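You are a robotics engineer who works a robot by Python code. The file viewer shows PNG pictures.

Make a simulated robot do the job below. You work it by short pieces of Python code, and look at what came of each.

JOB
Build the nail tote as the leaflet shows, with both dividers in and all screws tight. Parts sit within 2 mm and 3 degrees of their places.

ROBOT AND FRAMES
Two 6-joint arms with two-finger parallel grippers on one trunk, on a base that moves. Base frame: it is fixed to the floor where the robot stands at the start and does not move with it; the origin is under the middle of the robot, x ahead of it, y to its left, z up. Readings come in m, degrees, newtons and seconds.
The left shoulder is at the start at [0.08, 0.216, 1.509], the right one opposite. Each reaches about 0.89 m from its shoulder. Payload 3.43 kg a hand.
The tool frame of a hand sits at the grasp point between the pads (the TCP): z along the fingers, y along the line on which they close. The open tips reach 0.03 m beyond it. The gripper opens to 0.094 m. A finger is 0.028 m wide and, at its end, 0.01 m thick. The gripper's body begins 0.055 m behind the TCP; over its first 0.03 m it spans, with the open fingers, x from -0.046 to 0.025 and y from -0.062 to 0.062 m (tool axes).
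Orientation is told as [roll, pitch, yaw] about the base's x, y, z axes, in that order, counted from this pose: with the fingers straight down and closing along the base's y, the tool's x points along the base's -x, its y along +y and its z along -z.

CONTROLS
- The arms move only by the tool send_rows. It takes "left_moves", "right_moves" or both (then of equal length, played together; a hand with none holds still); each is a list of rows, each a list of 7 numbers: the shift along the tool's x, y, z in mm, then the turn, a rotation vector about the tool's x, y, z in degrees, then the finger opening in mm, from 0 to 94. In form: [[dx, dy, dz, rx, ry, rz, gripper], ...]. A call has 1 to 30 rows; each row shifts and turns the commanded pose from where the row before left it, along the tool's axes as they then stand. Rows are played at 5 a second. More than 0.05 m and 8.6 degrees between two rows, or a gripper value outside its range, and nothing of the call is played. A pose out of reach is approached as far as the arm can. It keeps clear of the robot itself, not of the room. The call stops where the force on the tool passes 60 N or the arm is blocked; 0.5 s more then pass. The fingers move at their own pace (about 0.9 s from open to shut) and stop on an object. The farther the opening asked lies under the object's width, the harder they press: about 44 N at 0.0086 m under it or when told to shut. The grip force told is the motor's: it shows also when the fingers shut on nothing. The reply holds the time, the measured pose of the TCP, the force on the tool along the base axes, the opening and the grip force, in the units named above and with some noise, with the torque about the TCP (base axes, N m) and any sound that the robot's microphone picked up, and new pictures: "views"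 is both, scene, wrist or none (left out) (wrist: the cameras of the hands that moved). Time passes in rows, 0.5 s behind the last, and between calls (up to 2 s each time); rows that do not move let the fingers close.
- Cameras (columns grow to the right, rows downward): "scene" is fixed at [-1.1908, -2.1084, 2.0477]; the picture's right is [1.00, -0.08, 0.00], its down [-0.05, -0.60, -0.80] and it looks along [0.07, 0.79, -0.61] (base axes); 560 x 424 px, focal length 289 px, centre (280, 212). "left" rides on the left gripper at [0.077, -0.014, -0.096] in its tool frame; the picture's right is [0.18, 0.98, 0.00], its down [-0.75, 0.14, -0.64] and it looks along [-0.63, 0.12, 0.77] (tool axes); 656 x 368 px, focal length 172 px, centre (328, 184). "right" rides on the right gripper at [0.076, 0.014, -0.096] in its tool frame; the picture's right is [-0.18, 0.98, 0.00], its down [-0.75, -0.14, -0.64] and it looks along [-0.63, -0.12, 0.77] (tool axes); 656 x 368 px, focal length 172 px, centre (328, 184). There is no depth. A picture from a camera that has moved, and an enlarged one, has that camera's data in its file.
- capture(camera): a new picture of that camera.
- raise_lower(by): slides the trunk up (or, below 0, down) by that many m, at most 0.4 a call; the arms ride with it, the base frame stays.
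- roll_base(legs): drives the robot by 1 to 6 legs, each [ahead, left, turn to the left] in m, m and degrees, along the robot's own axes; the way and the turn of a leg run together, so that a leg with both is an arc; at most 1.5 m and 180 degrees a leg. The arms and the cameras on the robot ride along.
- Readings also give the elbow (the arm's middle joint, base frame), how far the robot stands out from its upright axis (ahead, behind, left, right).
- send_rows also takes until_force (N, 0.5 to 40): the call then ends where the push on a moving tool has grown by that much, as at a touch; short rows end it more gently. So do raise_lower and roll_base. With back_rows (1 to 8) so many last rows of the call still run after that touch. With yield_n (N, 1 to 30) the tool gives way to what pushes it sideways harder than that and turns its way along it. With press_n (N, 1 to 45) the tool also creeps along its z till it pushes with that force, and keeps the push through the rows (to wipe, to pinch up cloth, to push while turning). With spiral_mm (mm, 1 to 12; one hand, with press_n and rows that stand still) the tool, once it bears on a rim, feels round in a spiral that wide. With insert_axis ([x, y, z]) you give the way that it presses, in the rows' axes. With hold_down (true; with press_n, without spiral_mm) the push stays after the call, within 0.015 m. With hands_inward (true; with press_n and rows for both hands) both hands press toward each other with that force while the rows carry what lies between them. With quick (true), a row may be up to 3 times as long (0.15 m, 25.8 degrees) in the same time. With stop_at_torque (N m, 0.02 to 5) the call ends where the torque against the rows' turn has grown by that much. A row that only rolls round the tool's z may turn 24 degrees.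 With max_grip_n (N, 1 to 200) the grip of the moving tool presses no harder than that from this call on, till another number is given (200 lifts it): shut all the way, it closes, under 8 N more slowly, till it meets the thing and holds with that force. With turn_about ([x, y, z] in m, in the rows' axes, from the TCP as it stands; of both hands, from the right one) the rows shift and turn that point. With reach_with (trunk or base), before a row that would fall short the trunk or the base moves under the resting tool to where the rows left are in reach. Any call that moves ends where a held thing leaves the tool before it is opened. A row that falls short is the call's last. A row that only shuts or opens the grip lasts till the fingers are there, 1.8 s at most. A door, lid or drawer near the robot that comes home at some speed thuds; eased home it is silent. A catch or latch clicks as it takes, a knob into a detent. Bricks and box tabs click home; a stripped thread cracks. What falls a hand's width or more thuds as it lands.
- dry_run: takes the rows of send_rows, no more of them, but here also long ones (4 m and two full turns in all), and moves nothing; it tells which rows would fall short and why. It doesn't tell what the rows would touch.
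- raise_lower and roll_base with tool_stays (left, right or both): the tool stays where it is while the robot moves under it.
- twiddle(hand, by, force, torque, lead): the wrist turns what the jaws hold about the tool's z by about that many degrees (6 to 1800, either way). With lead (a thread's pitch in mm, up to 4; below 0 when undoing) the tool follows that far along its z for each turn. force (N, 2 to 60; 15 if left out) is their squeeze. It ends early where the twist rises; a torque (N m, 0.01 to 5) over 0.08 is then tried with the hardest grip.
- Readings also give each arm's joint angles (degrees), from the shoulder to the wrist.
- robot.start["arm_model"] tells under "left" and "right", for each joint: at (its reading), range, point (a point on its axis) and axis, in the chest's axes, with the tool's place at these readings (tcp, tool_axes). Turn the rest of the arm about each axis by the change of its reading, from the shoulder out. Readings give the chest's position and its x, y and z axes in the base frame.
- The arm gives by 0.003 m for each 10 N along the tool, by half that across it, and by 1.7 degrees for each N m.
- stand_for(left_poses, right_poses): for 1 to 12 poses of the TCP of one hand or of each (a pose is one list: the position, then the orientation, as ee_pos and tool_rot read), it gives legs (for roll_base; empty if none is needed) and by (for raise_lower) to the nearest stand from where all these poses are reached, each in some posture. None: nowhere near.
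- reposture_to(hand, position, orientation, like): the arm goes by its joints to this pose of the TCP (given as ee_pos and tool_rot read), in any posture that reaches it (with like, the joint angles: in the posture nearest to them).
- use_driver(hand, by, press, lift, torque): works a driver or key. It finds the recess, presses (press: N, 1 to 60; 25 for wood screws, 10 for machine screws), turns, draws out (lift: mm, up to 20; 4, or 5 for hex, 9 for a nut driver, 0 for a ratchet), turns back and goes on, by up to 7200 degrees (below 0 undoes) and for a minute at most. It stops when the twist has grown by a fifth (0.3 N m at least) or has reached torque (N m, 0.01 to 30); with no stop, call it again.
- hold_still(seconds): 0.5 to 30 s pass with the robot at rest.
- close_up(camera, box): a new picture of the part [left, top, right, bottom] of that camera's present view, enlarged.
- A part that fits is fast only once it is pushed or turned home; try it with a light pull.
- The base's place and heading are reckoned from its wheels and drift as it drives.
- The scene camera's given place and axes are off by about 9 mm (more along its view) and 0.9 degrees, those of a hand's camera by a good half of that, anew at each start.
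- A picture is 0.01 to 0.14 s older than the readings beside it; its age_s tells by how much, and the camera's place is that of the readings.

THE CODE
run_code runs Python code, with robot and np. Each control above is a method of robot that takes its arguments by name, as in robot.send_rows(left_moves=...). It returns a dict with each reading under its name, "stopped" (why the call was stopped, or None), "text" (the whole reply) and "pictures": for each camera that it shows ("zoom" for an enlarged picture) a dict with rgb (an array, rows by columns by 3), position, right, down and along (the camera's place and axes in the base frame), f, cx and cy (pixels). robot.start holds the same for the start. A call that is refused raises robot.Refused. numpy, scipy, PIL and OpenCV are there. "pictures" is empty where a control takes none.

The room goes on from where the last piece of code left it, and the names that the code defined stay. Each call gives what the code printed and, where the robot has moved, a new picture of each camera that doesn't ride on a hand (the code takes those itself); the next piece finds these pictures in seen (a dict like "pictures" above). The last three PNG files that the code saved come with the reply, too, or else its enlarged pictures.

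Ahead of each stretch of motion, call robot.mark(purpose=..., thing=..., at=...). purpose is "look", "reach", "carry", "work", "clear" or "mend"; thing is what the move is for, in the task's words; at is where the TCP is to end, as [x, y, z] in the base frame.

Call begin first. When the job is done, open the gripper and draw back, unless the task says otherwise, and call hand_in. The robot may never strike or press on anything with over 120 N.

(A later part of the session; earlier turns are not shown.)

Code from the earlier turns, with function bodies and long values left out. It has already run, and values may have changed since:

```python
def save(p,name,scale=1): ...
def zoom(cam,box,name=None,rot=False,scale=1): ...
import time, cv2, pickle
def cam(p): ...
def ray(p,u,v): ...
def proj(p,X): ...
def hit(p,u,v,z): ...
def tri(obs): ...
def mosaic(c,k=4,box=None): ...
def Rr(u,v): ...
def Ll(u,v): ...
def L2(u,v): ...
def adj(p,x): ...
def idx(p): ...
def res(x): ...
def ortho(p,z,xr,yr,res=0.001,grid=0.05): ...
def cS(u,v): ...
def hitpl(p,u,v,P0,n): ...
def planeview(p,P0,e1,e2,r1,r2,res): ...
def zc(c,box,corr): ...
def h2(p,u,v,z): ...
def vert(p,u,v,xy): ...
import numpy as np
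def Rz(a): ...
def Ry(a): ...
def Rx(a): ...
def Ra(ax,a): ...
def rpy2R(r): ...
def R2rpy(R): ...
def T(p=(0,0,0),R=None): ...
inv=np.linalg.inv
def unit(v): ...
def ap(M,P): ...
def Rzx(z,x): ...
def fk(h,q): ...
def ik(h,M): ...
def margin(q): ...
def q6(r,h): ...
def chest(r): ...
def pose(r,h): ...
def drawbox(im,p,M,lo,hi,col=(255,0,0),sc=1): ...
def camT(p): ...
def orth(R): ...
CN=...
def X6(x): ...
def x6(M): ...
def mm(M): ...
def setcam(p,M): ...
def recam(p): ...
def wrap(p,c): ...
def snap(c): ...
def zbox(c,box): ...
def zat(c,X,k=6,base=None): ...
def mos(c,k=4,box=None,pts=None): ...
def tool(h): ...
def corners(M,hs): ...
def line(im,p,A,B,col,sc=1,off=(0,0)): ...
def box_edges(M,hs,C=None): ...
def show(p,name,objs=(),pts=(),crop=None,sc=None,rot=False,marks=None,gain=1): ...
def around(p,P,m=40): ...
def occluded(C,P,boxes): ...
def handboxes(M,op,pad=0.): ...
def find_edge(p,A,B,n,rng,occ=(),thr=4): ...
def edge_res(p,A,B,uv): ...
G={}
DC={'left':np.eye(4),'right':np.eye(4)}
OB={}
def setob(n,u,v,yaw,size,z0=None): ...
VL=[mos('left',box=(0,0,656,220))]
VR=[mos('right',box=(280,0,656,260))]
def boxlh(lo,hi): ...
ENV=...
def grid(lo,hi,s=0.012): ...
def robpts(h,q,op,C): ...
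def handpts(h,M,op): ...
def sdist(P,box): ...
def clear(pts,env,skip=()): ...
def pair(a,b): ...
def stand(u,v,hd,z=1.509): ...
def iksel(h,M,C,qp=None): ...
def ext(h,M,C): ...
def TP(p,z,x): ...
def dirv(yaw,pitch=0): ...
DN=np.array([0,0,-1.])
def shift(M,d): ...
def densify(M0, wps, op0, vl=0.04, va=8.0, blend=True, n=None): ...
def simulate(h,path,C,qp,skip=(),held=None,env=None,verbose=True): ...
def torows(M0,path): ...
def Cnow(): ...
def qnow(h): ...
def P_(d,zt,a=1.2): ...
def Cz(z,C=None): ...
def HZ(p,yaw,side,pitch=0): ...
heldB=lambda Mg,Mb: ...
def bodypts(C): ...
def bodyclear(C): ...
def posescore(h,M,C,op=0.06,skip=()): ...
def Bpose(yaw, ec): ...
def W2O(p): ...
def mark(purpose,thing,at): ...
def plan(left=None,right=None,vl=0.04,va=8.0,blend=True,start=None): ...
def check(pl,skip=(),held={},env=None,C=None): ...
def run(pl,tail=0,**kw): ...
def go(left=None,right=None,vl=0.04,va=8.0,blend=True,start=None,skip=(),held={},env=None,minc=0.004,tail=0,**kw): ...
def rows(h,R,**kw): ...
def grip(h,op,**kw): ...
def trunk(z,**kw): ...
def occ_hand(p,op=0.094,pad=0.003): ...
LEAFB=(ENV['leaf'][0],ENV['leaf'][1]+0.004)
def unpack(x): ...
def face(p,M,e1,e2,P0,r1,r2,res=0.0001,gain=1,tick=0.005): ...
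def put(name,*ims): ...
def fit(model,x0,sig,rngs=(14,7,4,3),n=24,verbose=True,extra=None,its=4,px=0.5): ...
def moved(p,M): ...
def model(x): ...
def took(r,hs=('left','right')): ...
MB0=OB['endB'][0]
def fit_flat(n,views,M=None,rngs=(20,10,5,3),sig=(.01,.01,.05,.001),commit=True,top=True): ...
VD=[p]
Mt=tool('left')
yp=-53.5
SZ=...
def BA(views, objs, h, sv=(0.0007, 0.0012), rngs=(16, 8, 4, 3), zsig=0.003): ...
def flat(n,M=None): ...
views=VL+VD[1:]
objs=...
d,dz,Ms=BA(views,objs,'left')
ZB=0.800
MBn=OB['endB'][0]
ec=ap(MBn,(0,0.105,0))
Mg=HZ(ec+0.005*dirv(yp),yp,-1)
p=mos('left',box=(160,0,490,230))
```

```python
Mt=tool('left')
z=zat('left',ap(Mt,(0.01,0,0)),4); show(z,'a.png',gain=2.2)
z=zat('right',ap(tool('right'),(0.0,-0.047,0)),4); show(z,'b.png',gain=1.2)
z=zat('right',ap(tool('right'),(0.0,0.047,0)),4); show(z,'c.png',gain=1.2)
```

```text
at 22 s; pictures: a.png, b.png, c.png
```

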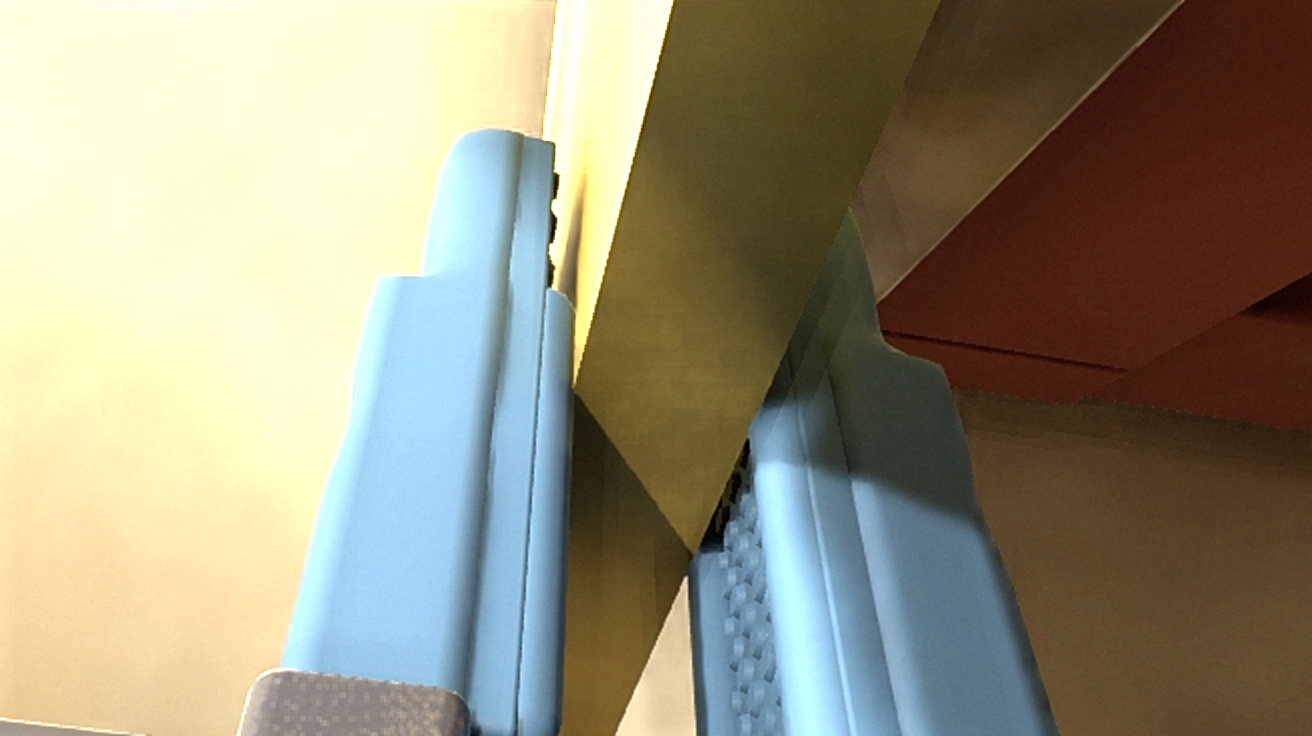

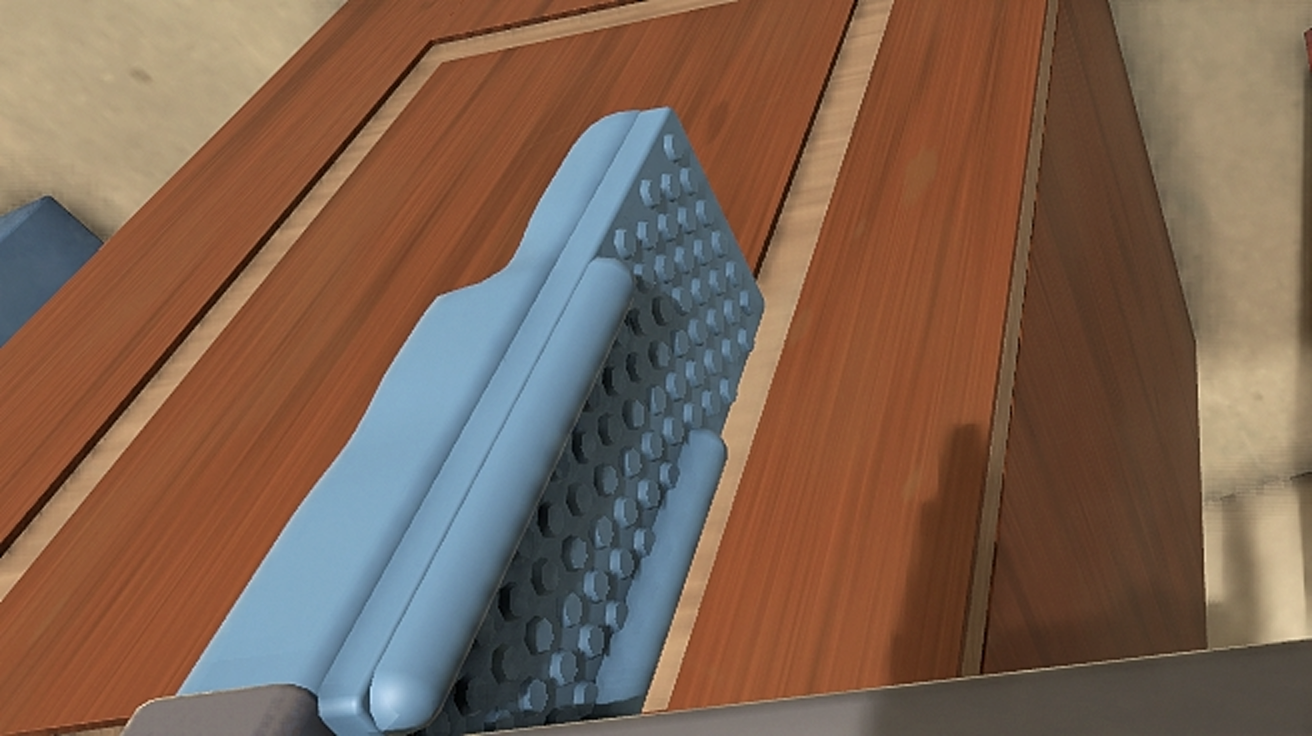

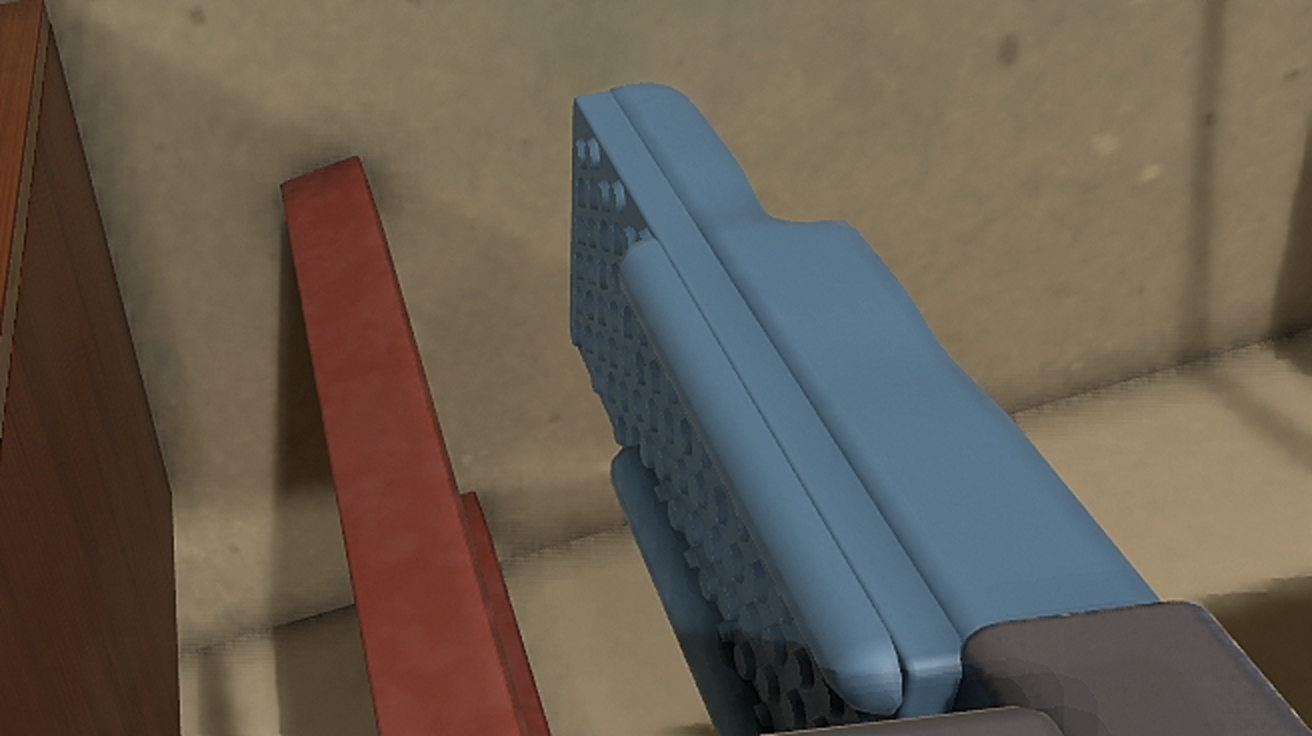

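```python
p=recam(VL[2]); Mtool=p['WO']@p['toolO']
put('a.png',face(p,Mtool,(0,0,1),(1,0,0),(0,0.047,0),(-.05,.04),(-.022,.022),gain=2.5),face(p,Mtool,(0,0,1),(0,1,0),(0.014,0.0,0),(-.05,.04),(.038,.07),gain=2.5))
Mg=tool('left'); Mg[:3,:3]=HZ((0,0,0),yp,-1)[:3,:3]
Mf=HZ((0.412,1.254,0.8075),-56.5,1)
Mu=HZ((0.40,1.272,0.925),-50,-1)
HB=heldB(Mg,MBn)
mark('carry','end panel',Mf)
pl=plan(left=[shift(Mg,(-.004,0.002,0.035)),Mu@T(R=Rz(-50)),Mu@T(R=Rz(-122)),shift(Mf,(0,0,0.04))@T(R=Rz(6))]); S=check(pl,held={'left':HB},skip=[('held','b2')])
print([round(float(ap(M,HB)[:,2].min()),3) for M,_ in pl[1]['left']])
simulate('left',densify(pl[1]['left'][-1][0],[Mf,Mf@T((0,0,-.043))],30),Cnow(),S['left']['q'])
Bf=Mf@inv(Mg)@MBn; print(corners(Bf,OB['endB'][1])[::2,:2].round(3).tolist(),Bf[:2,3])
```

```text
left 24 rows; margin 1.3 (23, array([  66.,   28.,   59.,   89., -110.,  171.])) max step 11 ext 0.655 clear (0.0183, ('fing', 'b2'), 0) end q [  66.   28.   59.   89. -110.  171.]
   arms apart (0.3152, ('upper', 'upper'), 0)
[0.819, 0.837, 0.841, 0.846, 0.851, 0.856, 0.863, 0.866, 0.863, 0.86, 0.858, 0.857, 0.857, 0.857, 0.858, 0.861, 0.861, 0.856, 0.85, 0.845, 0.841, 0.837, 0.835, 0.833]
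left 4 rows; margin 1.9 (3, array([  70.,   35.,   39.,   83., -113.,  163.])) max step 7 ext 0.665 clear (0.0113, ('fing', 'b2'), 0) end q [  70.   35.   39.   83. -113.  163.]
[[0.612, 1.17], [0.456, 1.311], [0.519, 1.066], [0.363, 1.206]] [0.4875 1.1883]
at 22 s; pictures: a.png
```

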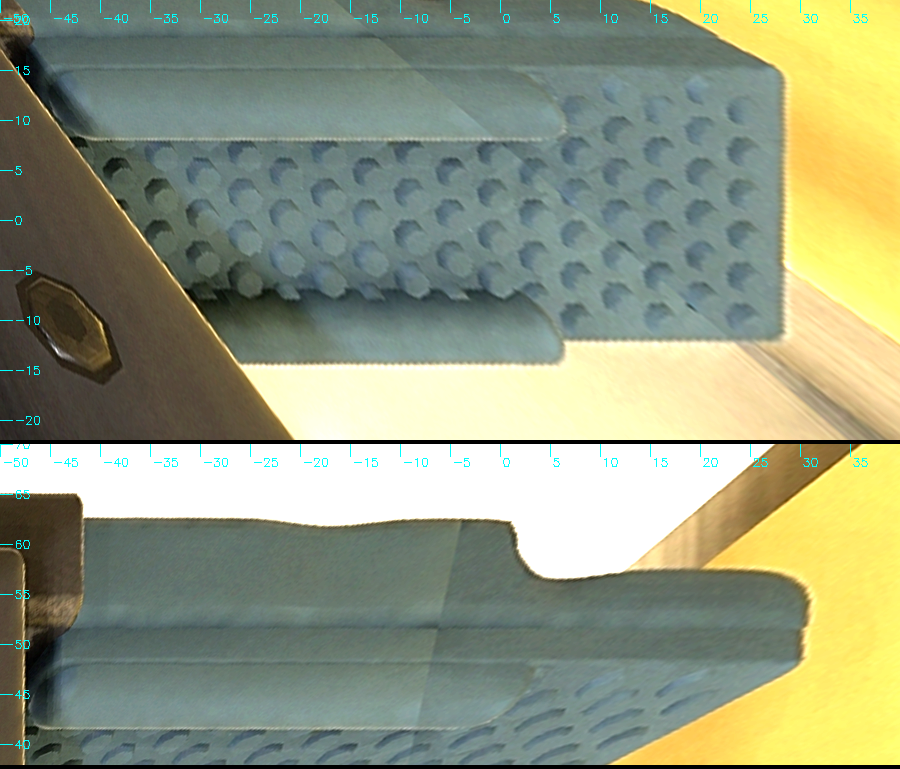

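```python
go(left=[shift(Mg,(-.004,0.002,0.035))],vl=0.018,held={'left':HB},skip=[('held','b2')])
def fit6(Mi,hs,views,sig=(.004,.004,.004,.04,.04,.04),rngs=(24,12,6,3),parts=None):
    parts=parts or [(np.eye(4),hs)]
    EL=[[(ap(Mp,a),ap(Mp,b)) for Mp,h_ in parts for a,b in box_edges(Mi@Mp,h_,p['position'])] for p in views]
    def model(x):
        Mx=Mi@X6(x); so=[(Mx@Mp,np.array(h_)-0.0006) for Mp,h_ in parts] if len(parts)>1 else []
        return [(p,ap(Mx,a),ap(Mx,b),list(p.get('occ',()))+so) for p,el in zip(views,EL) for a,b in el]
    x,sd=fit(model,np.zeros(6),sig,rngs); print('  delta',mm(X6(x)),'sd',np.round(sd*np.r_[[1000]*3,[57.3]*3],2)); return Mi@X6(x)
p=mos('left',box=(160,0,490,230)); p['occ']=occ_hand(p,.019)
Mt=tool('left'); Bi=Mt@inv(Mg)@MBn
show(p,'a.png',[(Bi,OB['endB'][1])],crop=(800,0,1900,1000),gain=1.5)
```

```text
left 3 rows; margin 11.4 (2, array([  63.,   32.,   51.,   88., -104.,   -7.])) max step 6 ext 0.661 clear (0.01, ('fing', 'b2'), 0) end q [  63.   32.   51.   88. -104.   -7.]
   arms apart (0.3152, ('upper', 'upper'), 0)
t 22.8 stopped: None | chest z 1.204
   left tcp [ 453.1 1253.   840.8] F [ 0.4 -0.6 -2.6] Tq [0.2  0.08 0.03] w 19.1 g 44.3 q [  62.   32.   51.   88. -103.   -7.]
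at 23 s; pictures: scene, a.png
```

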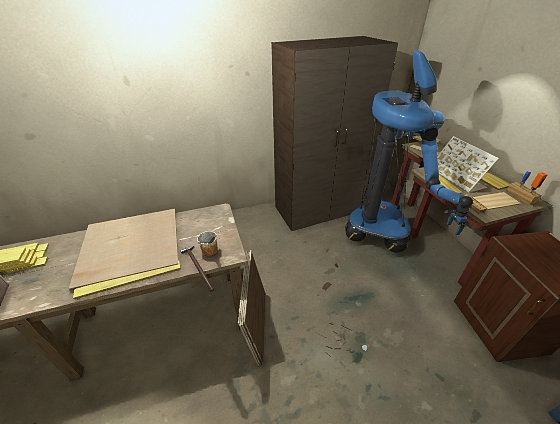

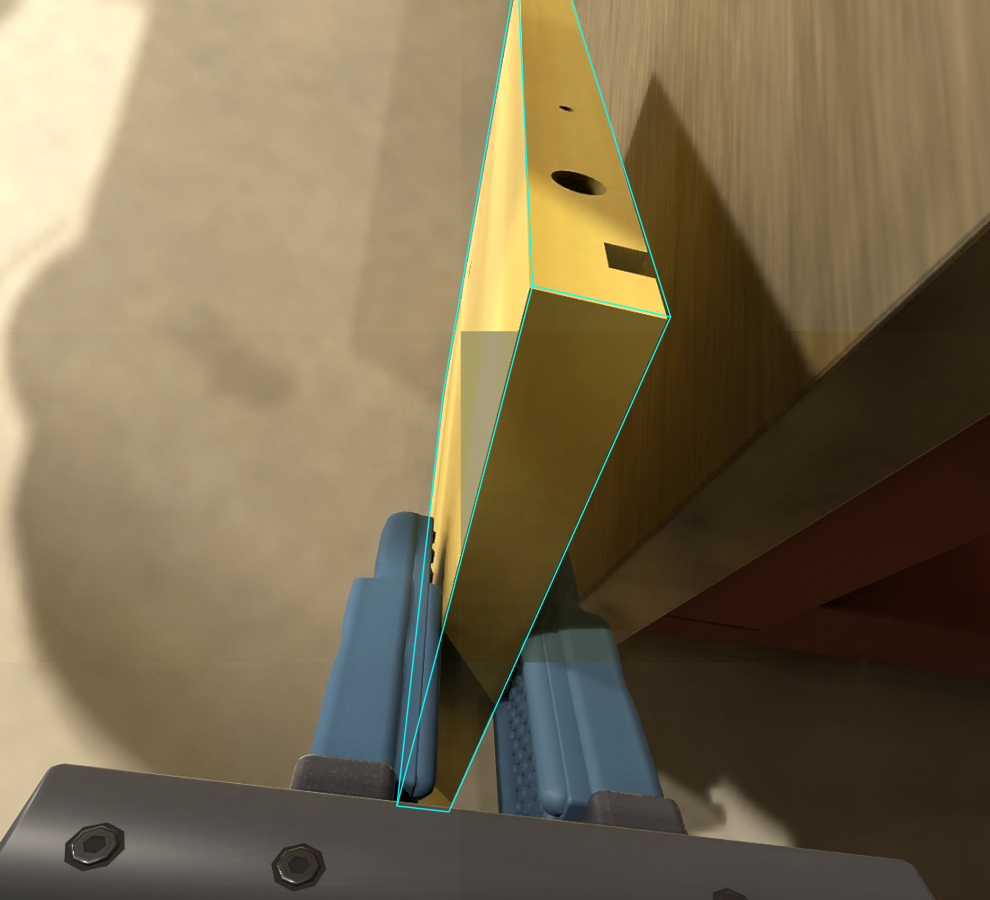

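```python
Mf=HZ((0.411,1.252,0.8075),-56.5,1)
go(left=[Mu@T(R=Rz(-50)),Mu@T(R=Rz(-122)),shift(Mf,(0,0,0.045))@T(R=Rz(9)),shift(Mf,(0,0,0.014))],held={'left':HB},skip=[('held','b2')])
p=mos('left',box=(160,0,490,230)); p['occ']=occ_hand(p,.019)
Mt=tool('left'); Bi=Mt@inv(Mg)@MBn
show(p,'a.png',[(Bi,OB['endB'][1]),'bench2','div1'],crop=(600,0,2000,1000),gain=1.3)
```

```text
left 24 rows; margin 0.8 (23, array([  66.,   29.,   53.,   87., -109.,  171.])) max step 11 ext 0.642 clear (0.0126, ('fing', 'b2'), 23) end q [  66.   29.   53.   87. -109.  171.]
   arms apart (0.3152, ('upper', 'upper'), 0)
t 28.8 stopped: None | chest z 1.204
   left tcp [ 410.6 1254.5  824.3] F [-0.1 -0.2 -2. ] Tq [0.13 0.17 0.  ] w 19.1 g 43.4 q [  66.   29.   53.   87. -110.  172.]
at 29 s; pictures: scene, a.png
```

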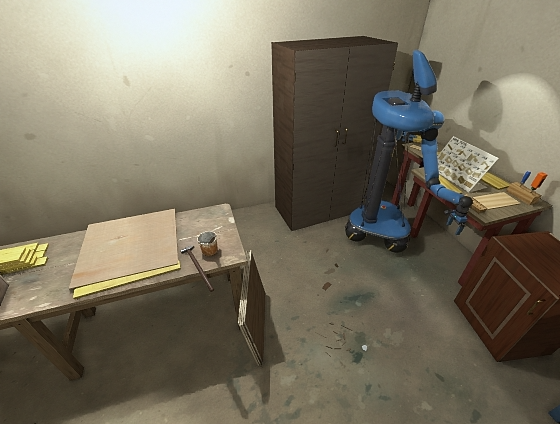

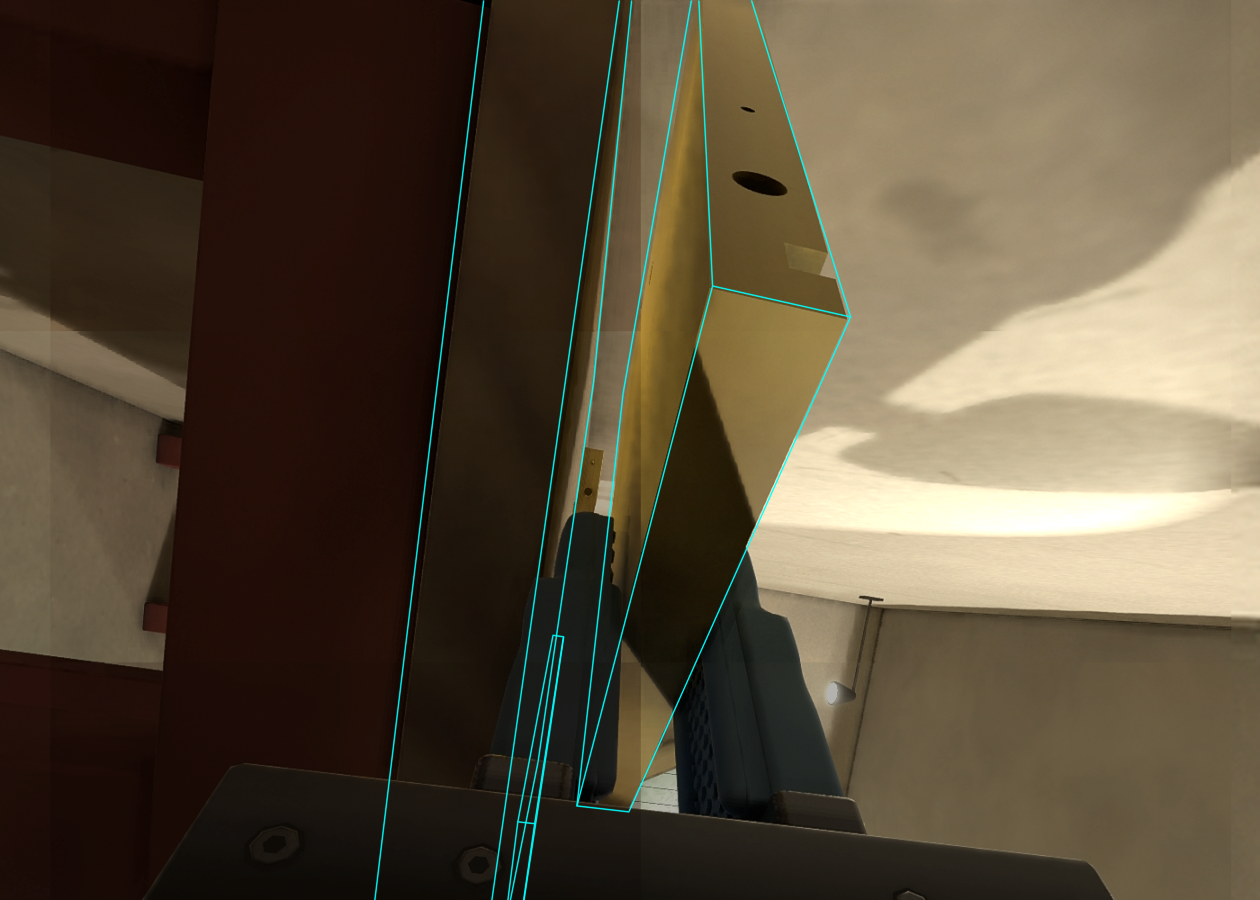

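```python
go(left=[shift(Mf,(0,0.001,-0.003))],vl=0.004,until_force=3,minc=0.002)
Mt=tool('left'); print(mm(inv(Mt)@Mf))
p=mos('left',box=(160,0,490,230)); p['occ']=occ_hand(p,.019)
Bi=Mt@inv(Mg)@MBn
show(p,'a.png',[(Bi,OB['endB'][1]),'bench2'],crop=(600,0,2000,1000),gain=1.3)
```

```text
left 6 rows; margin 0.7 (0, array([  66.,   29.,   53.,   87., -110.,  171.])) max step 1 ext 0.653 clear (0.0063, ('fing', 'b2'), 5) end q [  66.   30.   47.   86. -109.  167.]
   arms apart (0.3152, ('upper', 'upper'), 0)
t 30.6 stopped: stopped in row 6 (left hand): the force on the tool changed by as much as was asked; the commanded pose now lies on the row's line, as far along as the tool got | chest z 1.204
   left tcp [ 410.3 1253.3  807. ] F [ 0.1  0.5 -2.8] Tq [ 0.17  0.14 -0.03] w 19.1 g 44.4 q [  66.   30.   48.   86. -109.  168.]
   > stopped in row 6 (left hand): the force on the tool changed by as much as was asked; the commanded pose now lies on the row's line, as far along as the tool got
[-0.1   0.46  1.46  0.14 -0.16  0.15]
at 31 s; pictures: scene, a.png
```

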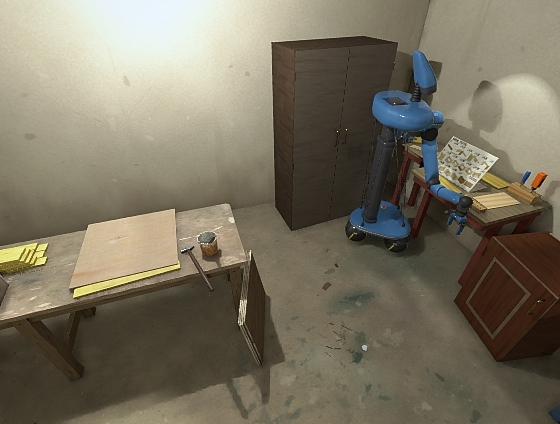

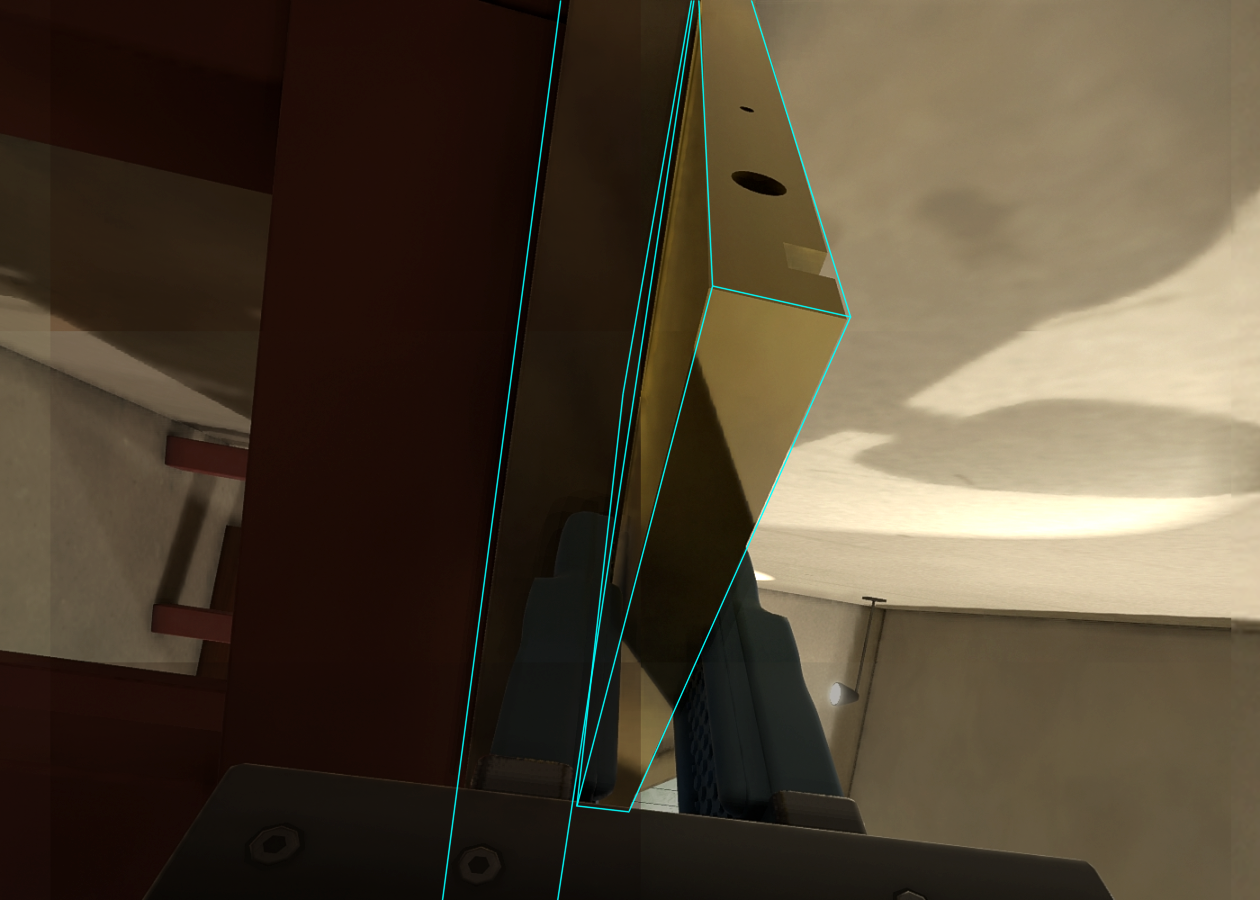

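```python
OB['endB']=(Bi,OB['endB'][1])
def jpath(h,Ma,Mb,C,qa=None,qb=None,n=8,lift=0.0,off=(0,0,0)):
    qa=iksel(h,Ma,C,qnow(h) if qa is None else qa)
    if qb is None:
        s=[q for q in ik(h,inv(C)@Mb) if margin(q)>0]
        qb=min(s,key=lambda q:np.abs(q-qa).sum())
    out=[]
    for t in np.linspace(0,1,n+1)[1:]:
        M=C@fk(h,qa+(qb-qa)*t)[3]; out.append(shift(M,(np.array(off)+[0,0,lift])*np.sin(np.pi*t)))
    out[-1]=Mb; return out
Mh_=OB['handle'][0]; hy=np.degrees(np.arctan2(Mh_[1,1],Mh_[0,1]))
Mh=TP(ap(Mh_,(0,0.075,0))*[1,1,0]+[0,0,ZB+0.032],DN,-dirv(hy))
Mt=tool('left'); Mo=Mt@T((0,0,-0.046)); Mo2=shift(Mo@T(R=Rz(12)),(0,0,0.04))
Mpre=shift(Mh,(-0.003,0.01,0.06))
wp=[(Mt@T((0,0,-0.002)),40),(Mo,40),(Mo2,44)]+[(M,44+22*(i+1)/8) for i,M in enumerate(jpath('left',Mo2,Mpre,Cnow(),lift=0.0))]
G['op']['left']=40
pl=plan(left=wp[1:],vl=0.045); S=check(pl,env={**ENV,'B':OB['endB'],'s2':OB['side2'],'h':OB['handle']})
print([np.round(M[:3,3],2).tolist() for M,_ in pl[1]['left'][::3]])
simulate('left',densify(Mpre,[Mh],66),Cnow(),S['left']['q'],skip=[('fing','b1'),('fing','b2')])
G['op']['left']=0
```

```text
Traceback (most recent call last):
  File "code39", line 16, in <module>
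    wp=[(Mt@T((0,0,-0.002)),40),(Mo,40),(Mo2,44)]+[(M,44+22*(i+1)/8) for i,M in enumerate(jpath('left',Mo2,Mpre,Cnow(),lift=0.0))]
                                                                                          ~~~~~^^^^^^^^^^^^^^^^^^^^^^^^^^^^^^^^^
  File "code39", line 7, in jpath
    qb=min(s,key=lambda q:np.abs(q-qa).sum())
ValueError: min() iterable argument is empty
at 31 s; pictures: none, as the robot has not moved
```

```python
for zt in(1.26,1.28,1.30):
    C=Cz(zt); Mo2=shift(Mo,(0,0,zt-1.204)); Mpre=shift(Mh,(-0.003,0.008,0.045))
    print(zt,[np.round(q) for q in ik('left',inv(C)@Mh)[:2]],[np.round(q) for q in ik('left',inv(C)@Mpre)[:2]])
    q0=iksel('left',Mo2,C,qnow('left'))
    wp=jpath('left',Mo2,Mpre,C,q0,lift=0.0); P=densify(Mo2,wp+[Mh],60)
    simulate('left',P,C,q0,env={**ENV,'B':OB['endB'],'s2':OB['side2']},skip=[('fing','b1'),('fing','b2')])
    print([np.round(M[:3,3],2).tolist() for M,_ in P[::3]])
```

```text
1.26 [array([-14.,  46.,  50.,   0., -97., 126.]), array([ -14.,   46.,   50., -180.,   97.,  -54.])] [array([ -13.,   46.,   60.,    0., -105.,  126.]), array([ -13.,   46.,   60., -180.,  105.,  -54.])]
left 20 rows; margin 1.7 (0, array([  68.,   35.,   40.,   81., -113.,  162.])) max step 5 ext 0.665 clear (-0.0182, ('cam', 'wall'), 11) end q [-14.  46.  50.   0. -97. 126.]
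[[0.4, 1.28, 0.86], [0.45, 1.19, 0.84], [0.49, 1.1, 0.83], [0.52, 1.01, 0.83], [0.53, 0.92, 0.83], [0.54, 0.83, 0.85], [0.53, 0.74, 0.85]]
1.28 [array([-14.,  47.,  46.,   0., -93., 126.]), array([ -14.,   47.,   46., -180.,   93.,  -54.])] [array([ -13.,   45.,   57.,    0., -102.,  126.]), array([ -13.,   45.,   57., -180.,  102.,  -54.])]
left 20 rows; margin 1.8 (0, array([  68.,   35.,   40.,   81., -113.,  162.])) max step 5 ext 0.665 clear (-0.0173, ('cam', 'wall'), 11) end q [-14.  47.  46.   0. -93. 126.]
[[0.4, 1.28, 0.88], [0.45, 1.18, 0.86], [0.49, 1.09, 0.84], [0.52, 1.01, 0.84], [0.53, 0.92, 0.84], [0.54, 0.82, 0.86], [0.53, 0.74, 0.85]]
1.3 [array([-14.,  47.,  42.,   0., -89., 126.]), array([ -14.,   47.,   42., -180.,   89.,  -54.])] [array([-13.,  45.,  54.,   0., -99., 126.]), array([ -13.,   45.,   54., -180.,   99.,  -54.])]
left 20 rows; margin 1.9 (0, array([  68.,   35.,   40.,   81., -113.,  162.])) max step 6 ext 0.665 clear (-0.0167, ('cam', 'wall'), 11) end q [-14.  47.  42.   0. -89. 126.]
[[0.4, 1.28, 0.9], [0.46, 1.18, 0.87], [0.49, 1.09, 0.86], [0.52, 1.0, 0.85], [0.53, 0.91, 0.85], [0.54, 0.82, 0.86], [0.53, 0.74, 0.85]]
at 31 s; pictures: none, as the robot has not moved
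```

```python
mark('clear','end panel',Mo)
grip('left',38)
go(left=[Mo],vl=0.023,minc=0.002)
mark('reach','handle',Mh)
trunk(1.30)
Mo2=tool('left'); Mpre=shift(Mh,(-0.003,0.006,0.04))
wp=jpath('left',Mo2,Mpre,Cnow(),lift=0.045,off=(-0.065,0,0))
E2={**ENV,'B':OB['endB'],'s2':OB['side2'],'h':OB['handle']}
go(left=[(M,38+28*(i+1)/8) for i,M in enumerate(wp)],vl=0.045,env=E2)
p=mos('left',box=(0,0,656,230)); p['occ']=occ_hand(p,.066)+[LEAFB]; VH=[p]
show(p,'a.png',['endA','handle','side2','bench1'],crop=(0,0,2624,1100))
```

```text
t 31.9 stopped: None | chest z 1.204
   left tcp [ 410.5 1253.2  806.5] F [-0.3 -0.   0.1] Tq [ 0.01 -0.    0.02] w 38.2 g 0.0 q [  66.   30.   48.   86. -109.  167.]
   > left_mean force: [0.3, 0.18, -0.01]
   > right_mean force: [-0.13, 0.21, 0.13]
left 4 rows; margin 1.6 (3, array([  71.,   35.,   40.,   83., -113.,  163.])) max step 3 ext 0.665 clear (0.0128, ('fing', 'b2'), 0) end q [  71.   35.   40.   83. -113.  163.]
   arms apart (0.3152, ('upper', 'upper'), 0)
t 33.1 stopped: None | chest z 1.204
   left tcp [ 386.9 1289.8  806.2] F [ 0.9 -0.3 -0.3] Tq [-0.03 -0.04 -0.03] w 38.2 g 0.1 q [  70.   35.   40.   83. -113.  163.]
t 34.8 stopped: None | chest z 1.3015
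   left tcp [ 385.9 1289.6  901.5] F [ 0.1 -0.4 -0.6] Tq [-0.01  0.01  0.03] w 38.2 g 0.1 q [  70.   35.   39.   83. -113.  163.]
   right tcp [-164.1   78.   847.1] F [ 0.2  0.3 -0.2] Tq [-0.01  0.03 -0.03] w 94.0 g 0.2 q [  84.   27.   79.    0. -107.  -84.]
left 19 rows; margin -4.6 (8, array([  32.,   26.,   77.,   48., -120.,  156.])) max step 7 ext 0.660 clear (0.0196, ('fing', 'h'), 16) end q [-14.  45.  53.  -0. -98. 126.]
   arms apart (0.3082, ('upper', 'upper'), 18)
Traceback (most recent call last):
  File "code41", line 10, in <module>
    go(left=[(M,38+28*(i+1)/8) for i,M in enumerate(wp)],vl=0.045,env=E2)
    ~~^^^^^^^^^^^^^^^^^^^^^^^^^^^^^^^^^^^^^^^^^^^^^^^^^^^^^^^^^^^^^^^^^^^
RuntimeError: plan not safe
at 35 s; pictures: scene
```

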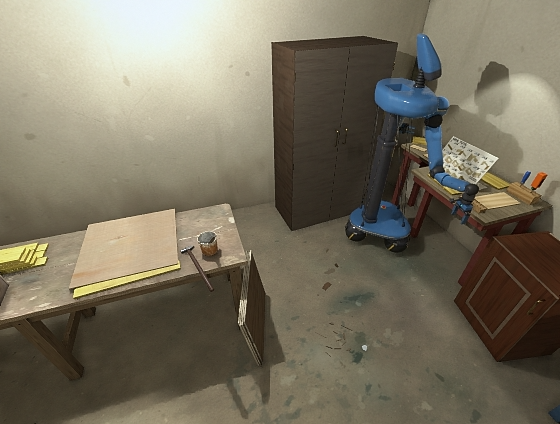

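```python
open('auto.py','w').write('''
from scipy.optimize import minimize
def autopath(h,Mb,C=None,qa=None,qb=None,op=60,env=None,held=None,skip=(),want=0.035,n=10,other=None,seed=0,endsoft=0.012,verbose=True):
    C=Cnow() if C is None else C; env=env or ENV
    qa=iksel(h,tool(h),C,qnow(h)) if qa is None else qa
    if qb is None: qb=min([q for q in ik(h,inv(C)@Mb) if margin(q)>0],key=lambda q:np.abs(q-qa).sum())
    ts=np.linspace(0,1,n+1)
    def Q(b): return [qa+(qb-qa)*t+b[:6]*np.sin(np.pi*t)+b[6:]*np.sin(2*np.pi*t) for t in ts]
    def cl(q):
        pts=robpts(h,q,op/1000,C)
        if held is not None: pts['held']=(ap(C@fk(h,q)[3],held),0.)
        c=clear(pts,env,skip)[0]
        if other is not None:
            sub={k:(P[::max(1,len(P)//14)],r+(0.01 if r==0 else 0)) for k,(P,r) in pts.items()}; c=min(c,pair(sub,other)[0])
        return c
    ca,cb=cl(qa),cl(qb)
    def cost(b):
        qs=Q(b); Ms=[fk(h,q)[3] for q in qs]; c=0
        for A,B in zip(Ms,Ms[1:]):
            v=x6(inv(A)@B); c+=np.linalg.norm(v[:3])+0.12*np.linalg.norm(v[3:])
        for t,q in list(zip(ts,qs))[1:-1]:
            w=min(want,ca+t*n*endsoft,cb+(1-t)*n*endsoft)
            c+=40*max(0,w-cl(q))+0.08*max(0,4-margin(q))+0.03*max(0,22-q[2])
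        return c+2e-5*(b@b)
    rng=np.random.default_rng(seed); b=np.zeros(12); best=cost(b); s=10.
    for it in range(260):
        d=rng.normal(size=12)*s*np.r_[[1,1,1.5,1.5,1.5,1.5],[.4]*6]*(rng.random(12)<0.4); c=cost(b+d)
        if c<best: best=c; b=b+d
        if it%40==39: s*=0.7
    if verbose: print('autopath cost %.3f'%best,np.round(b),'ends %.3f %.3f'%(ca,cb))
    out=[C@fk(h,q)[3] for q in Q(b)[1:]]; out[-1]=Mb
    return out
def ramp(wp,a,b): return [(M,a+(b-a)*(i+1)/len(wp)) for i,M in enumerate(wp)]
''')
exec(open('auto.py').read())
t=time.time(); wp=autopath('left',Mpre,env=E2,op=60); print(time.time()-t)
go(left=ramp(wp,38,66),vl=0.045,env=E2)
p=mos('left',box=(0,0,656,230)); p['occ']=occ_hand(p,.066)+[LEAFB]; VH=[p]
show(p,'a.png',['endA','handle','side2','bench1'],crop=(0,0,2624,1100))
```

```text
autopath cost 0.944 [  5. -17.  40.   6.  -2.   2.   5.   9. -21.   9.   2.  -0.] ends 0.047 0.024
4.9523375034332275
left 19 rows; margin 3.2 (0, array([  68.,   35.,   40.,   82., -112.,  161.])) max step 13 ext 0.664 clear (0.0247, ('fing', 'h'), 18) end q [-14.  45.  53.  -0. -98. 126.]
   arms apart (0.3082, ('upper', 'upper'), 18)
t 39.5 stopped: None | chest z 1.3015
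   left tcp [527.9 745.4 872. ] F [-0.4 -0.3  0.1] Tq [0.02 0.02 0.01] w 65.9 g 0.1 q [-14.  45.  53.   0. -98. 126.]
at 39 s; pictures: scene, a.png
```

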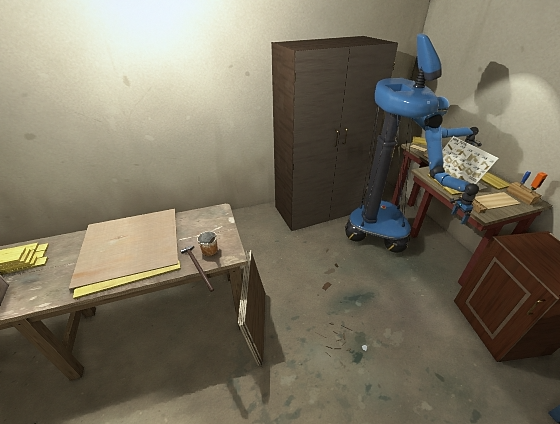

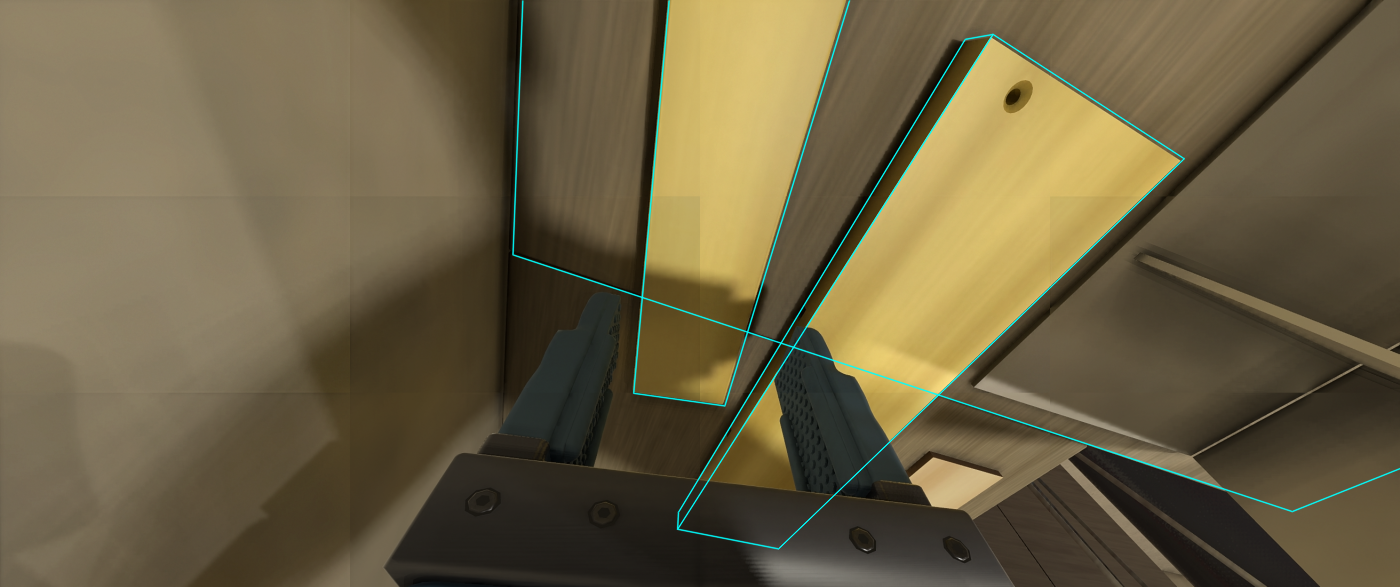

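```python
Mh_=fit_flat('handle',[p],rngs=(8,4,3)); hy=np.degrees(np.arctan2(Mh_[1,1],Mh_[0,1])); print(Mh_[2,3])
Mh=TP(ap(Mh_,(0,0.075,0))*[1,1,0]+[0,0,ZB+0.0325],DN,-dirv(hy))
go(left=[(Mh,64)],vl=0.02,env={**ENV,'s2':OB['side2'],'h':OB['handle']},minc=0.001)
grip('left',0)
p=mos('left',box=(160,0,490,230)); p['occ']=occ_hand(p,.05)+[LEAFB]
show(p,'a.png',['handle','side2'],crop=(600,0,2000,1000))
```

```text
fit n 38 median px 0.10 inliers 1.00
handle [545.03 665.4  807.41   0.     0.     9.48] moved [ 0.47  0.68 -0.14 -1.59] sd [0.04 0.12 0.03 0.13]
0.8074144677024314
left 4 rows; margin 18.5 (0, array([-14.,  45.,  52.,   0., -97., 125.])) max step 4 ext 0.662 clear (0.0025, ('fing', 'b2'), 3) end q [-14.  47.  41.   0. -89. 126.]
   arms apart (0.3076, ('upper', 'upper'), 3)
t 40.8 stopped: None | chest z 1.3015
   left tcp [532.4 740.  833.5] F [ 0.7 -0.6 -0.2] Tq [0.01 0.01 0.  ] w 64.2 g 0.0 q [-14.  47.  42.   0. -89. 126.]
t 41.9 stopped: None | chest z 1.3015
   left tcp [532.8 739.7 833.8] F [ 0.   0.6 -0.4] Tq [ 0.06  0.02 -0.03] w 49.4 g 43.9 q [-14.  47.  42.  -0. -88. 126.]
   > left_mean force: [-0.09, 0.07, 0.05]
   > right_mean force: [0.1, -0.01, -0.21]
at 42 s; pictures: scene, a.png
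```

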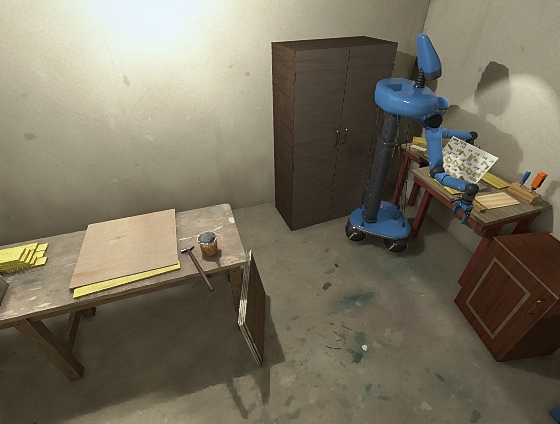

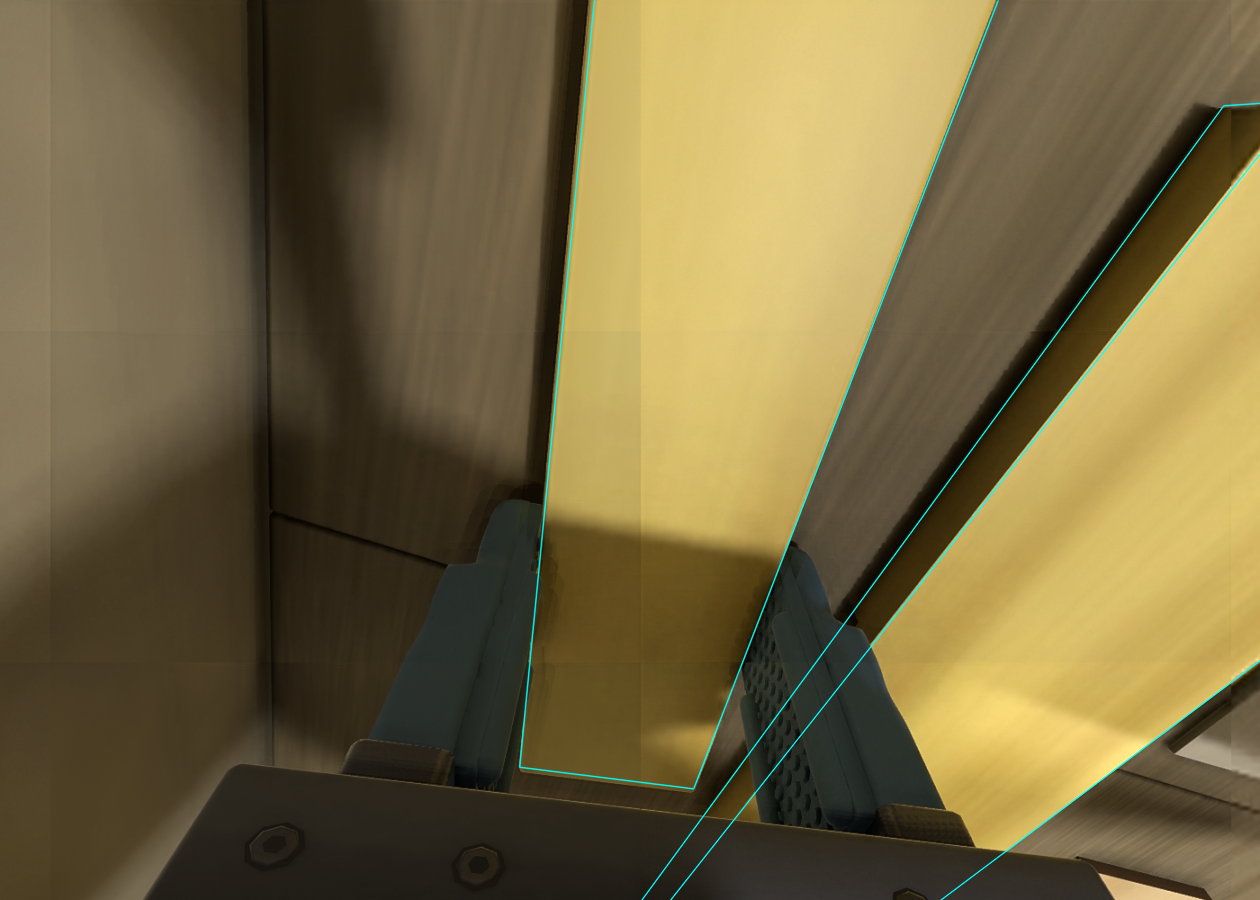

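```python
Mh_=fit_flat('handle',[p],rngs=(8,4,3)); Mt=tool('left'); Hh=inv(Mt)@Mh_; print('handle in tool',mm(Hh))
HH=ap(Hh,grid((-.025,-.135,-.009),(.025,.135,.009),0.025))
for z in(1.33,1.38,1.44,1.509): print(clear(robpts('left',qnow('left'),.05,Cz(z)),ENV),clear(robpts('right',qnow('right'),.094,Cz(z)),ENV))
C=Cz(1.509); Ma=shift(Mt,(0,0,1.509-G['r']['chest position'][2]))
for st_,yaw in(((0.425,0.975),-20),((0.425,0.975),10),((0.366,0.935),0),((0.366,0.935),-20)):
    Ms=TP((0,0,0),dirv(yaw),DN); Ms[:3,3]=np.r_[st_,ZB+0.135]-Ms[:3,:3]@Hh[:3,3]
    print(st_,yaw,np.round(Ms[:3,3],3),[np.round(q) for q in ik('left',inv(C)@Ms)[:2]])
    for z in(1.09,1.12,1.15):
        Mi=TP(np.r_[st_,z],DN,(-1,0,0)); print('   R',z,[np.round(q) for q in ik('right',inv(C)@Mi)[:1]],round(ext('right',Mi,C),3))
```

```text
fit n 16 median px 0.06 inliers 1.00
handle [545.62 665.5  808.55   0.     0.     9.75] moved [0.59 0.1  0.27 1.13] sd [1.69 9.86 0.04 0.09]
handle in tool [  75.27   -0.42   25.29  126.79 -127.53    0.3 ]
(0.0322, ('fing', 'b1')) (0.1451, ('fing', 'b1'))
(0.0339, ('body', 'wall')) (0.1679, ('fing', 'b1'))
(0.0339, ('body', 'wall')) (0.2052, ('fing', 'rack'))
(0.0339, ('body', 'wall')) (0.2481, ('fing', 'rack'))
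(0.425, 0.975) -20 [0.401 0.984 1.01 ] [array([  24.,  -16.,   86.,  118.,  -36., -124.]), array([ 24., -16.,  86., -62.,  36.,  56.])]
   R 1.09 [] 0.691
   R 1.12 [array([-49.,  64.,  21.,  -0., -86.,  36.])] 0.682
   R 1.15 [array([-49.,  62.,  32.,  -0., -94.,  36.])] 0.674
(0.425, 0.975) 10 [0.4   0.971 1.01 ] [array([  -7.,  -16.,   87., -121.,  -35.,  126.]), array([ -7., -16.,  87.,  59.,  35., -54.])]
   R 1.09 [] 0.691
   R 1.12 [array([-49.,  64.,  21.,  -0., -86.,  36.])] 0.682
   R 1.15 [array([-49.,  62.,  32.,  -0., -94.,  36.])] 0.674
(0.366, 0.935) 0 [0.341 0.935 1.01 ] [array([ -14.,  -24.,   92., -127.,  -34.,  132.]), array([-14., -24.,  92.,  53.,  34., -48.])]
   R 1.09 [array([ -49.,   41.,   61.,   -0., -103.,   36.])] 0.623
   R 1.12 [array([ -49.,   42.,   65.,   -0., -107.,   36.])] 0.614
   R 1.15 [array([ -49.,   44.,   68.,   -0., -112.,   36.])] 0.605
(0.366, 0.935) -20 [0.342 0.944 1.01 ] [array([  14.,  -25.,   93.,  134.,  -31., -138.]), array([ 14., -25.,  93., -46.,  31.,  42.])]
   R 1.09 [array([ -49.,   41.,   61.,   -0., -103.,   36.])] 0.623
   R 1.12 [array([ -49.,   42.,   65.,   -0., -107.,   36.])] 0.614
   R 1.15 [array([ -49.,   44.,   68.,   -0., -112.,   36.])] 0.605
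at 42 s; pictures: none, as the robot has not moved
```

```python
def placed(Hrel,R,c): M=T((0,0,0),R); M[:3,3]=np.array(c)-R@Hrel[:3,3]; return M
Ms=placed(Hh,Rzx(dirv(10),DN),(0.370,0.952,ZB+0.135))
mark('carry','handle',Ms)
trunk(1.509)
print(G['r']['left_grip_width'])
E2={**ENV,'B':OB['endB'],'s2':OB['side2'],'d1':OB['div1'],'d2':OB['div2']}
Msp=shift(Ms,(0,0,0.02))
qb=[q for q in ik('left',inv(Cnow())@Msp) if q[4]<0][0]; print(qb)
wpL=autopath('left',Msp,qb=qb,env=E2,op=50,held=HH)
Mdp=TP((0.054,0.259,0.915),DN,(-1,0,0))
pl=plan(left=wpL,right=[(shift(Mdp,(-.02,-.02,0.04)),40),(Mdp,20)]); S=check(pl,held={'left':HH},env=E2)
r=robot.dry_run(left_moves=torows(pl[0]['left'],pl[1]['left'])); print(r['text'])
```

```text
t 45.0 stopped: None | chest z 1.5088
   left tcp [ 532.4  738.9 1040.6] F [ 0.5  0.1 -1.3] Tq [ 0.08  0.01 -0.01] w 49.4 g 43.8 q [-14.  47.  41.  -0. -89. 126.]
   right tcp [-165.    77.8 1054.8] F [-0.3  0.5  0.1] Tq [-0.02  0.01  0.02] w 94.0 g 0.1 q [  84.   27.   79.    0. -107.  -84.]
0.0494
[ -19.3056  -23.3041   95.7545 -108.628   -44.7604  115.4039]
autopath cost 0.583 [ -6.   1.  14.  -1.  -2. -13.  -1.   5.  -6.  -1.  -6.   7.] ends 0.035 0.009
left 17 rows; margin 26.1 (0, array([-15.,  46.,  44.,  -4., -89., 126.])) max step 11 ext 0.658 clear (0.0089, ('held', 's2'), 16) end q [ -19.  -23.   96. -109.  -45.  115.]
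right 17 rows; margin 8.0 (1, array([  82.,   24.,   83.,   -0., -107.,  -83.])) max step 3 ext 0.566 clear (0.035, ('fing', 'rack'), 16) end q [ 52.   2.  90.   0. -92. -64.]
   arms apart (0.3034, ('upper', 'upper'), 3)
every row is in reach
at 45 s; pictures: scene
```

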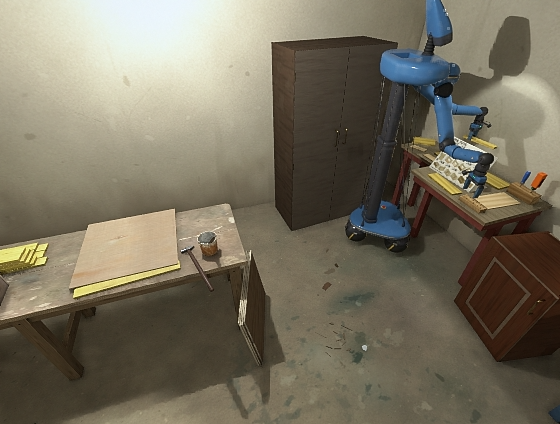

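```python
VR=VR[:2]
p=mos('right',box=(280,0,656,270)); p['occ']=occ_hand(p)+[LEAFB]; VR.append(p)
run(pl)
p=mos('right',box=(0,0,656,230)); p['occ']=occ_hand(p,.02)+[LEAFB]; VR.append(p)
show(p,'a.png',['rack','side1','bottom','bench1'],crop=(400,0,2624,1100))
q=mos('left',box=(0,0,656,230)); q['occ']=occ_hand(q,.05)
show(q,'b.png',[(tool('left')@Hh,OB['handle'][1]),'endB','side2'],crop=(0,0,2624,1100))
```

```text
t 49.6 stopped: None | chest z 1.5085
   left tcp [ 342.8  948.1 1031.1] F [-0.1 -0.6 -1.2] Tq [0.03 0.02 0.03] w 49.4 g 44.0 q [ -20.  -24.   96. -108.  -46.  114.]
   right tcp [ 55.5 258.7 915.5] F [0.5 0.1 0.2] Tq [-0.03  0.01 -0.04] w 20.1 g 0.0 q [ 51.   2.  90.  -0. -92. -64.]
at 50 s; pictures: scene, a.png, b.png
```

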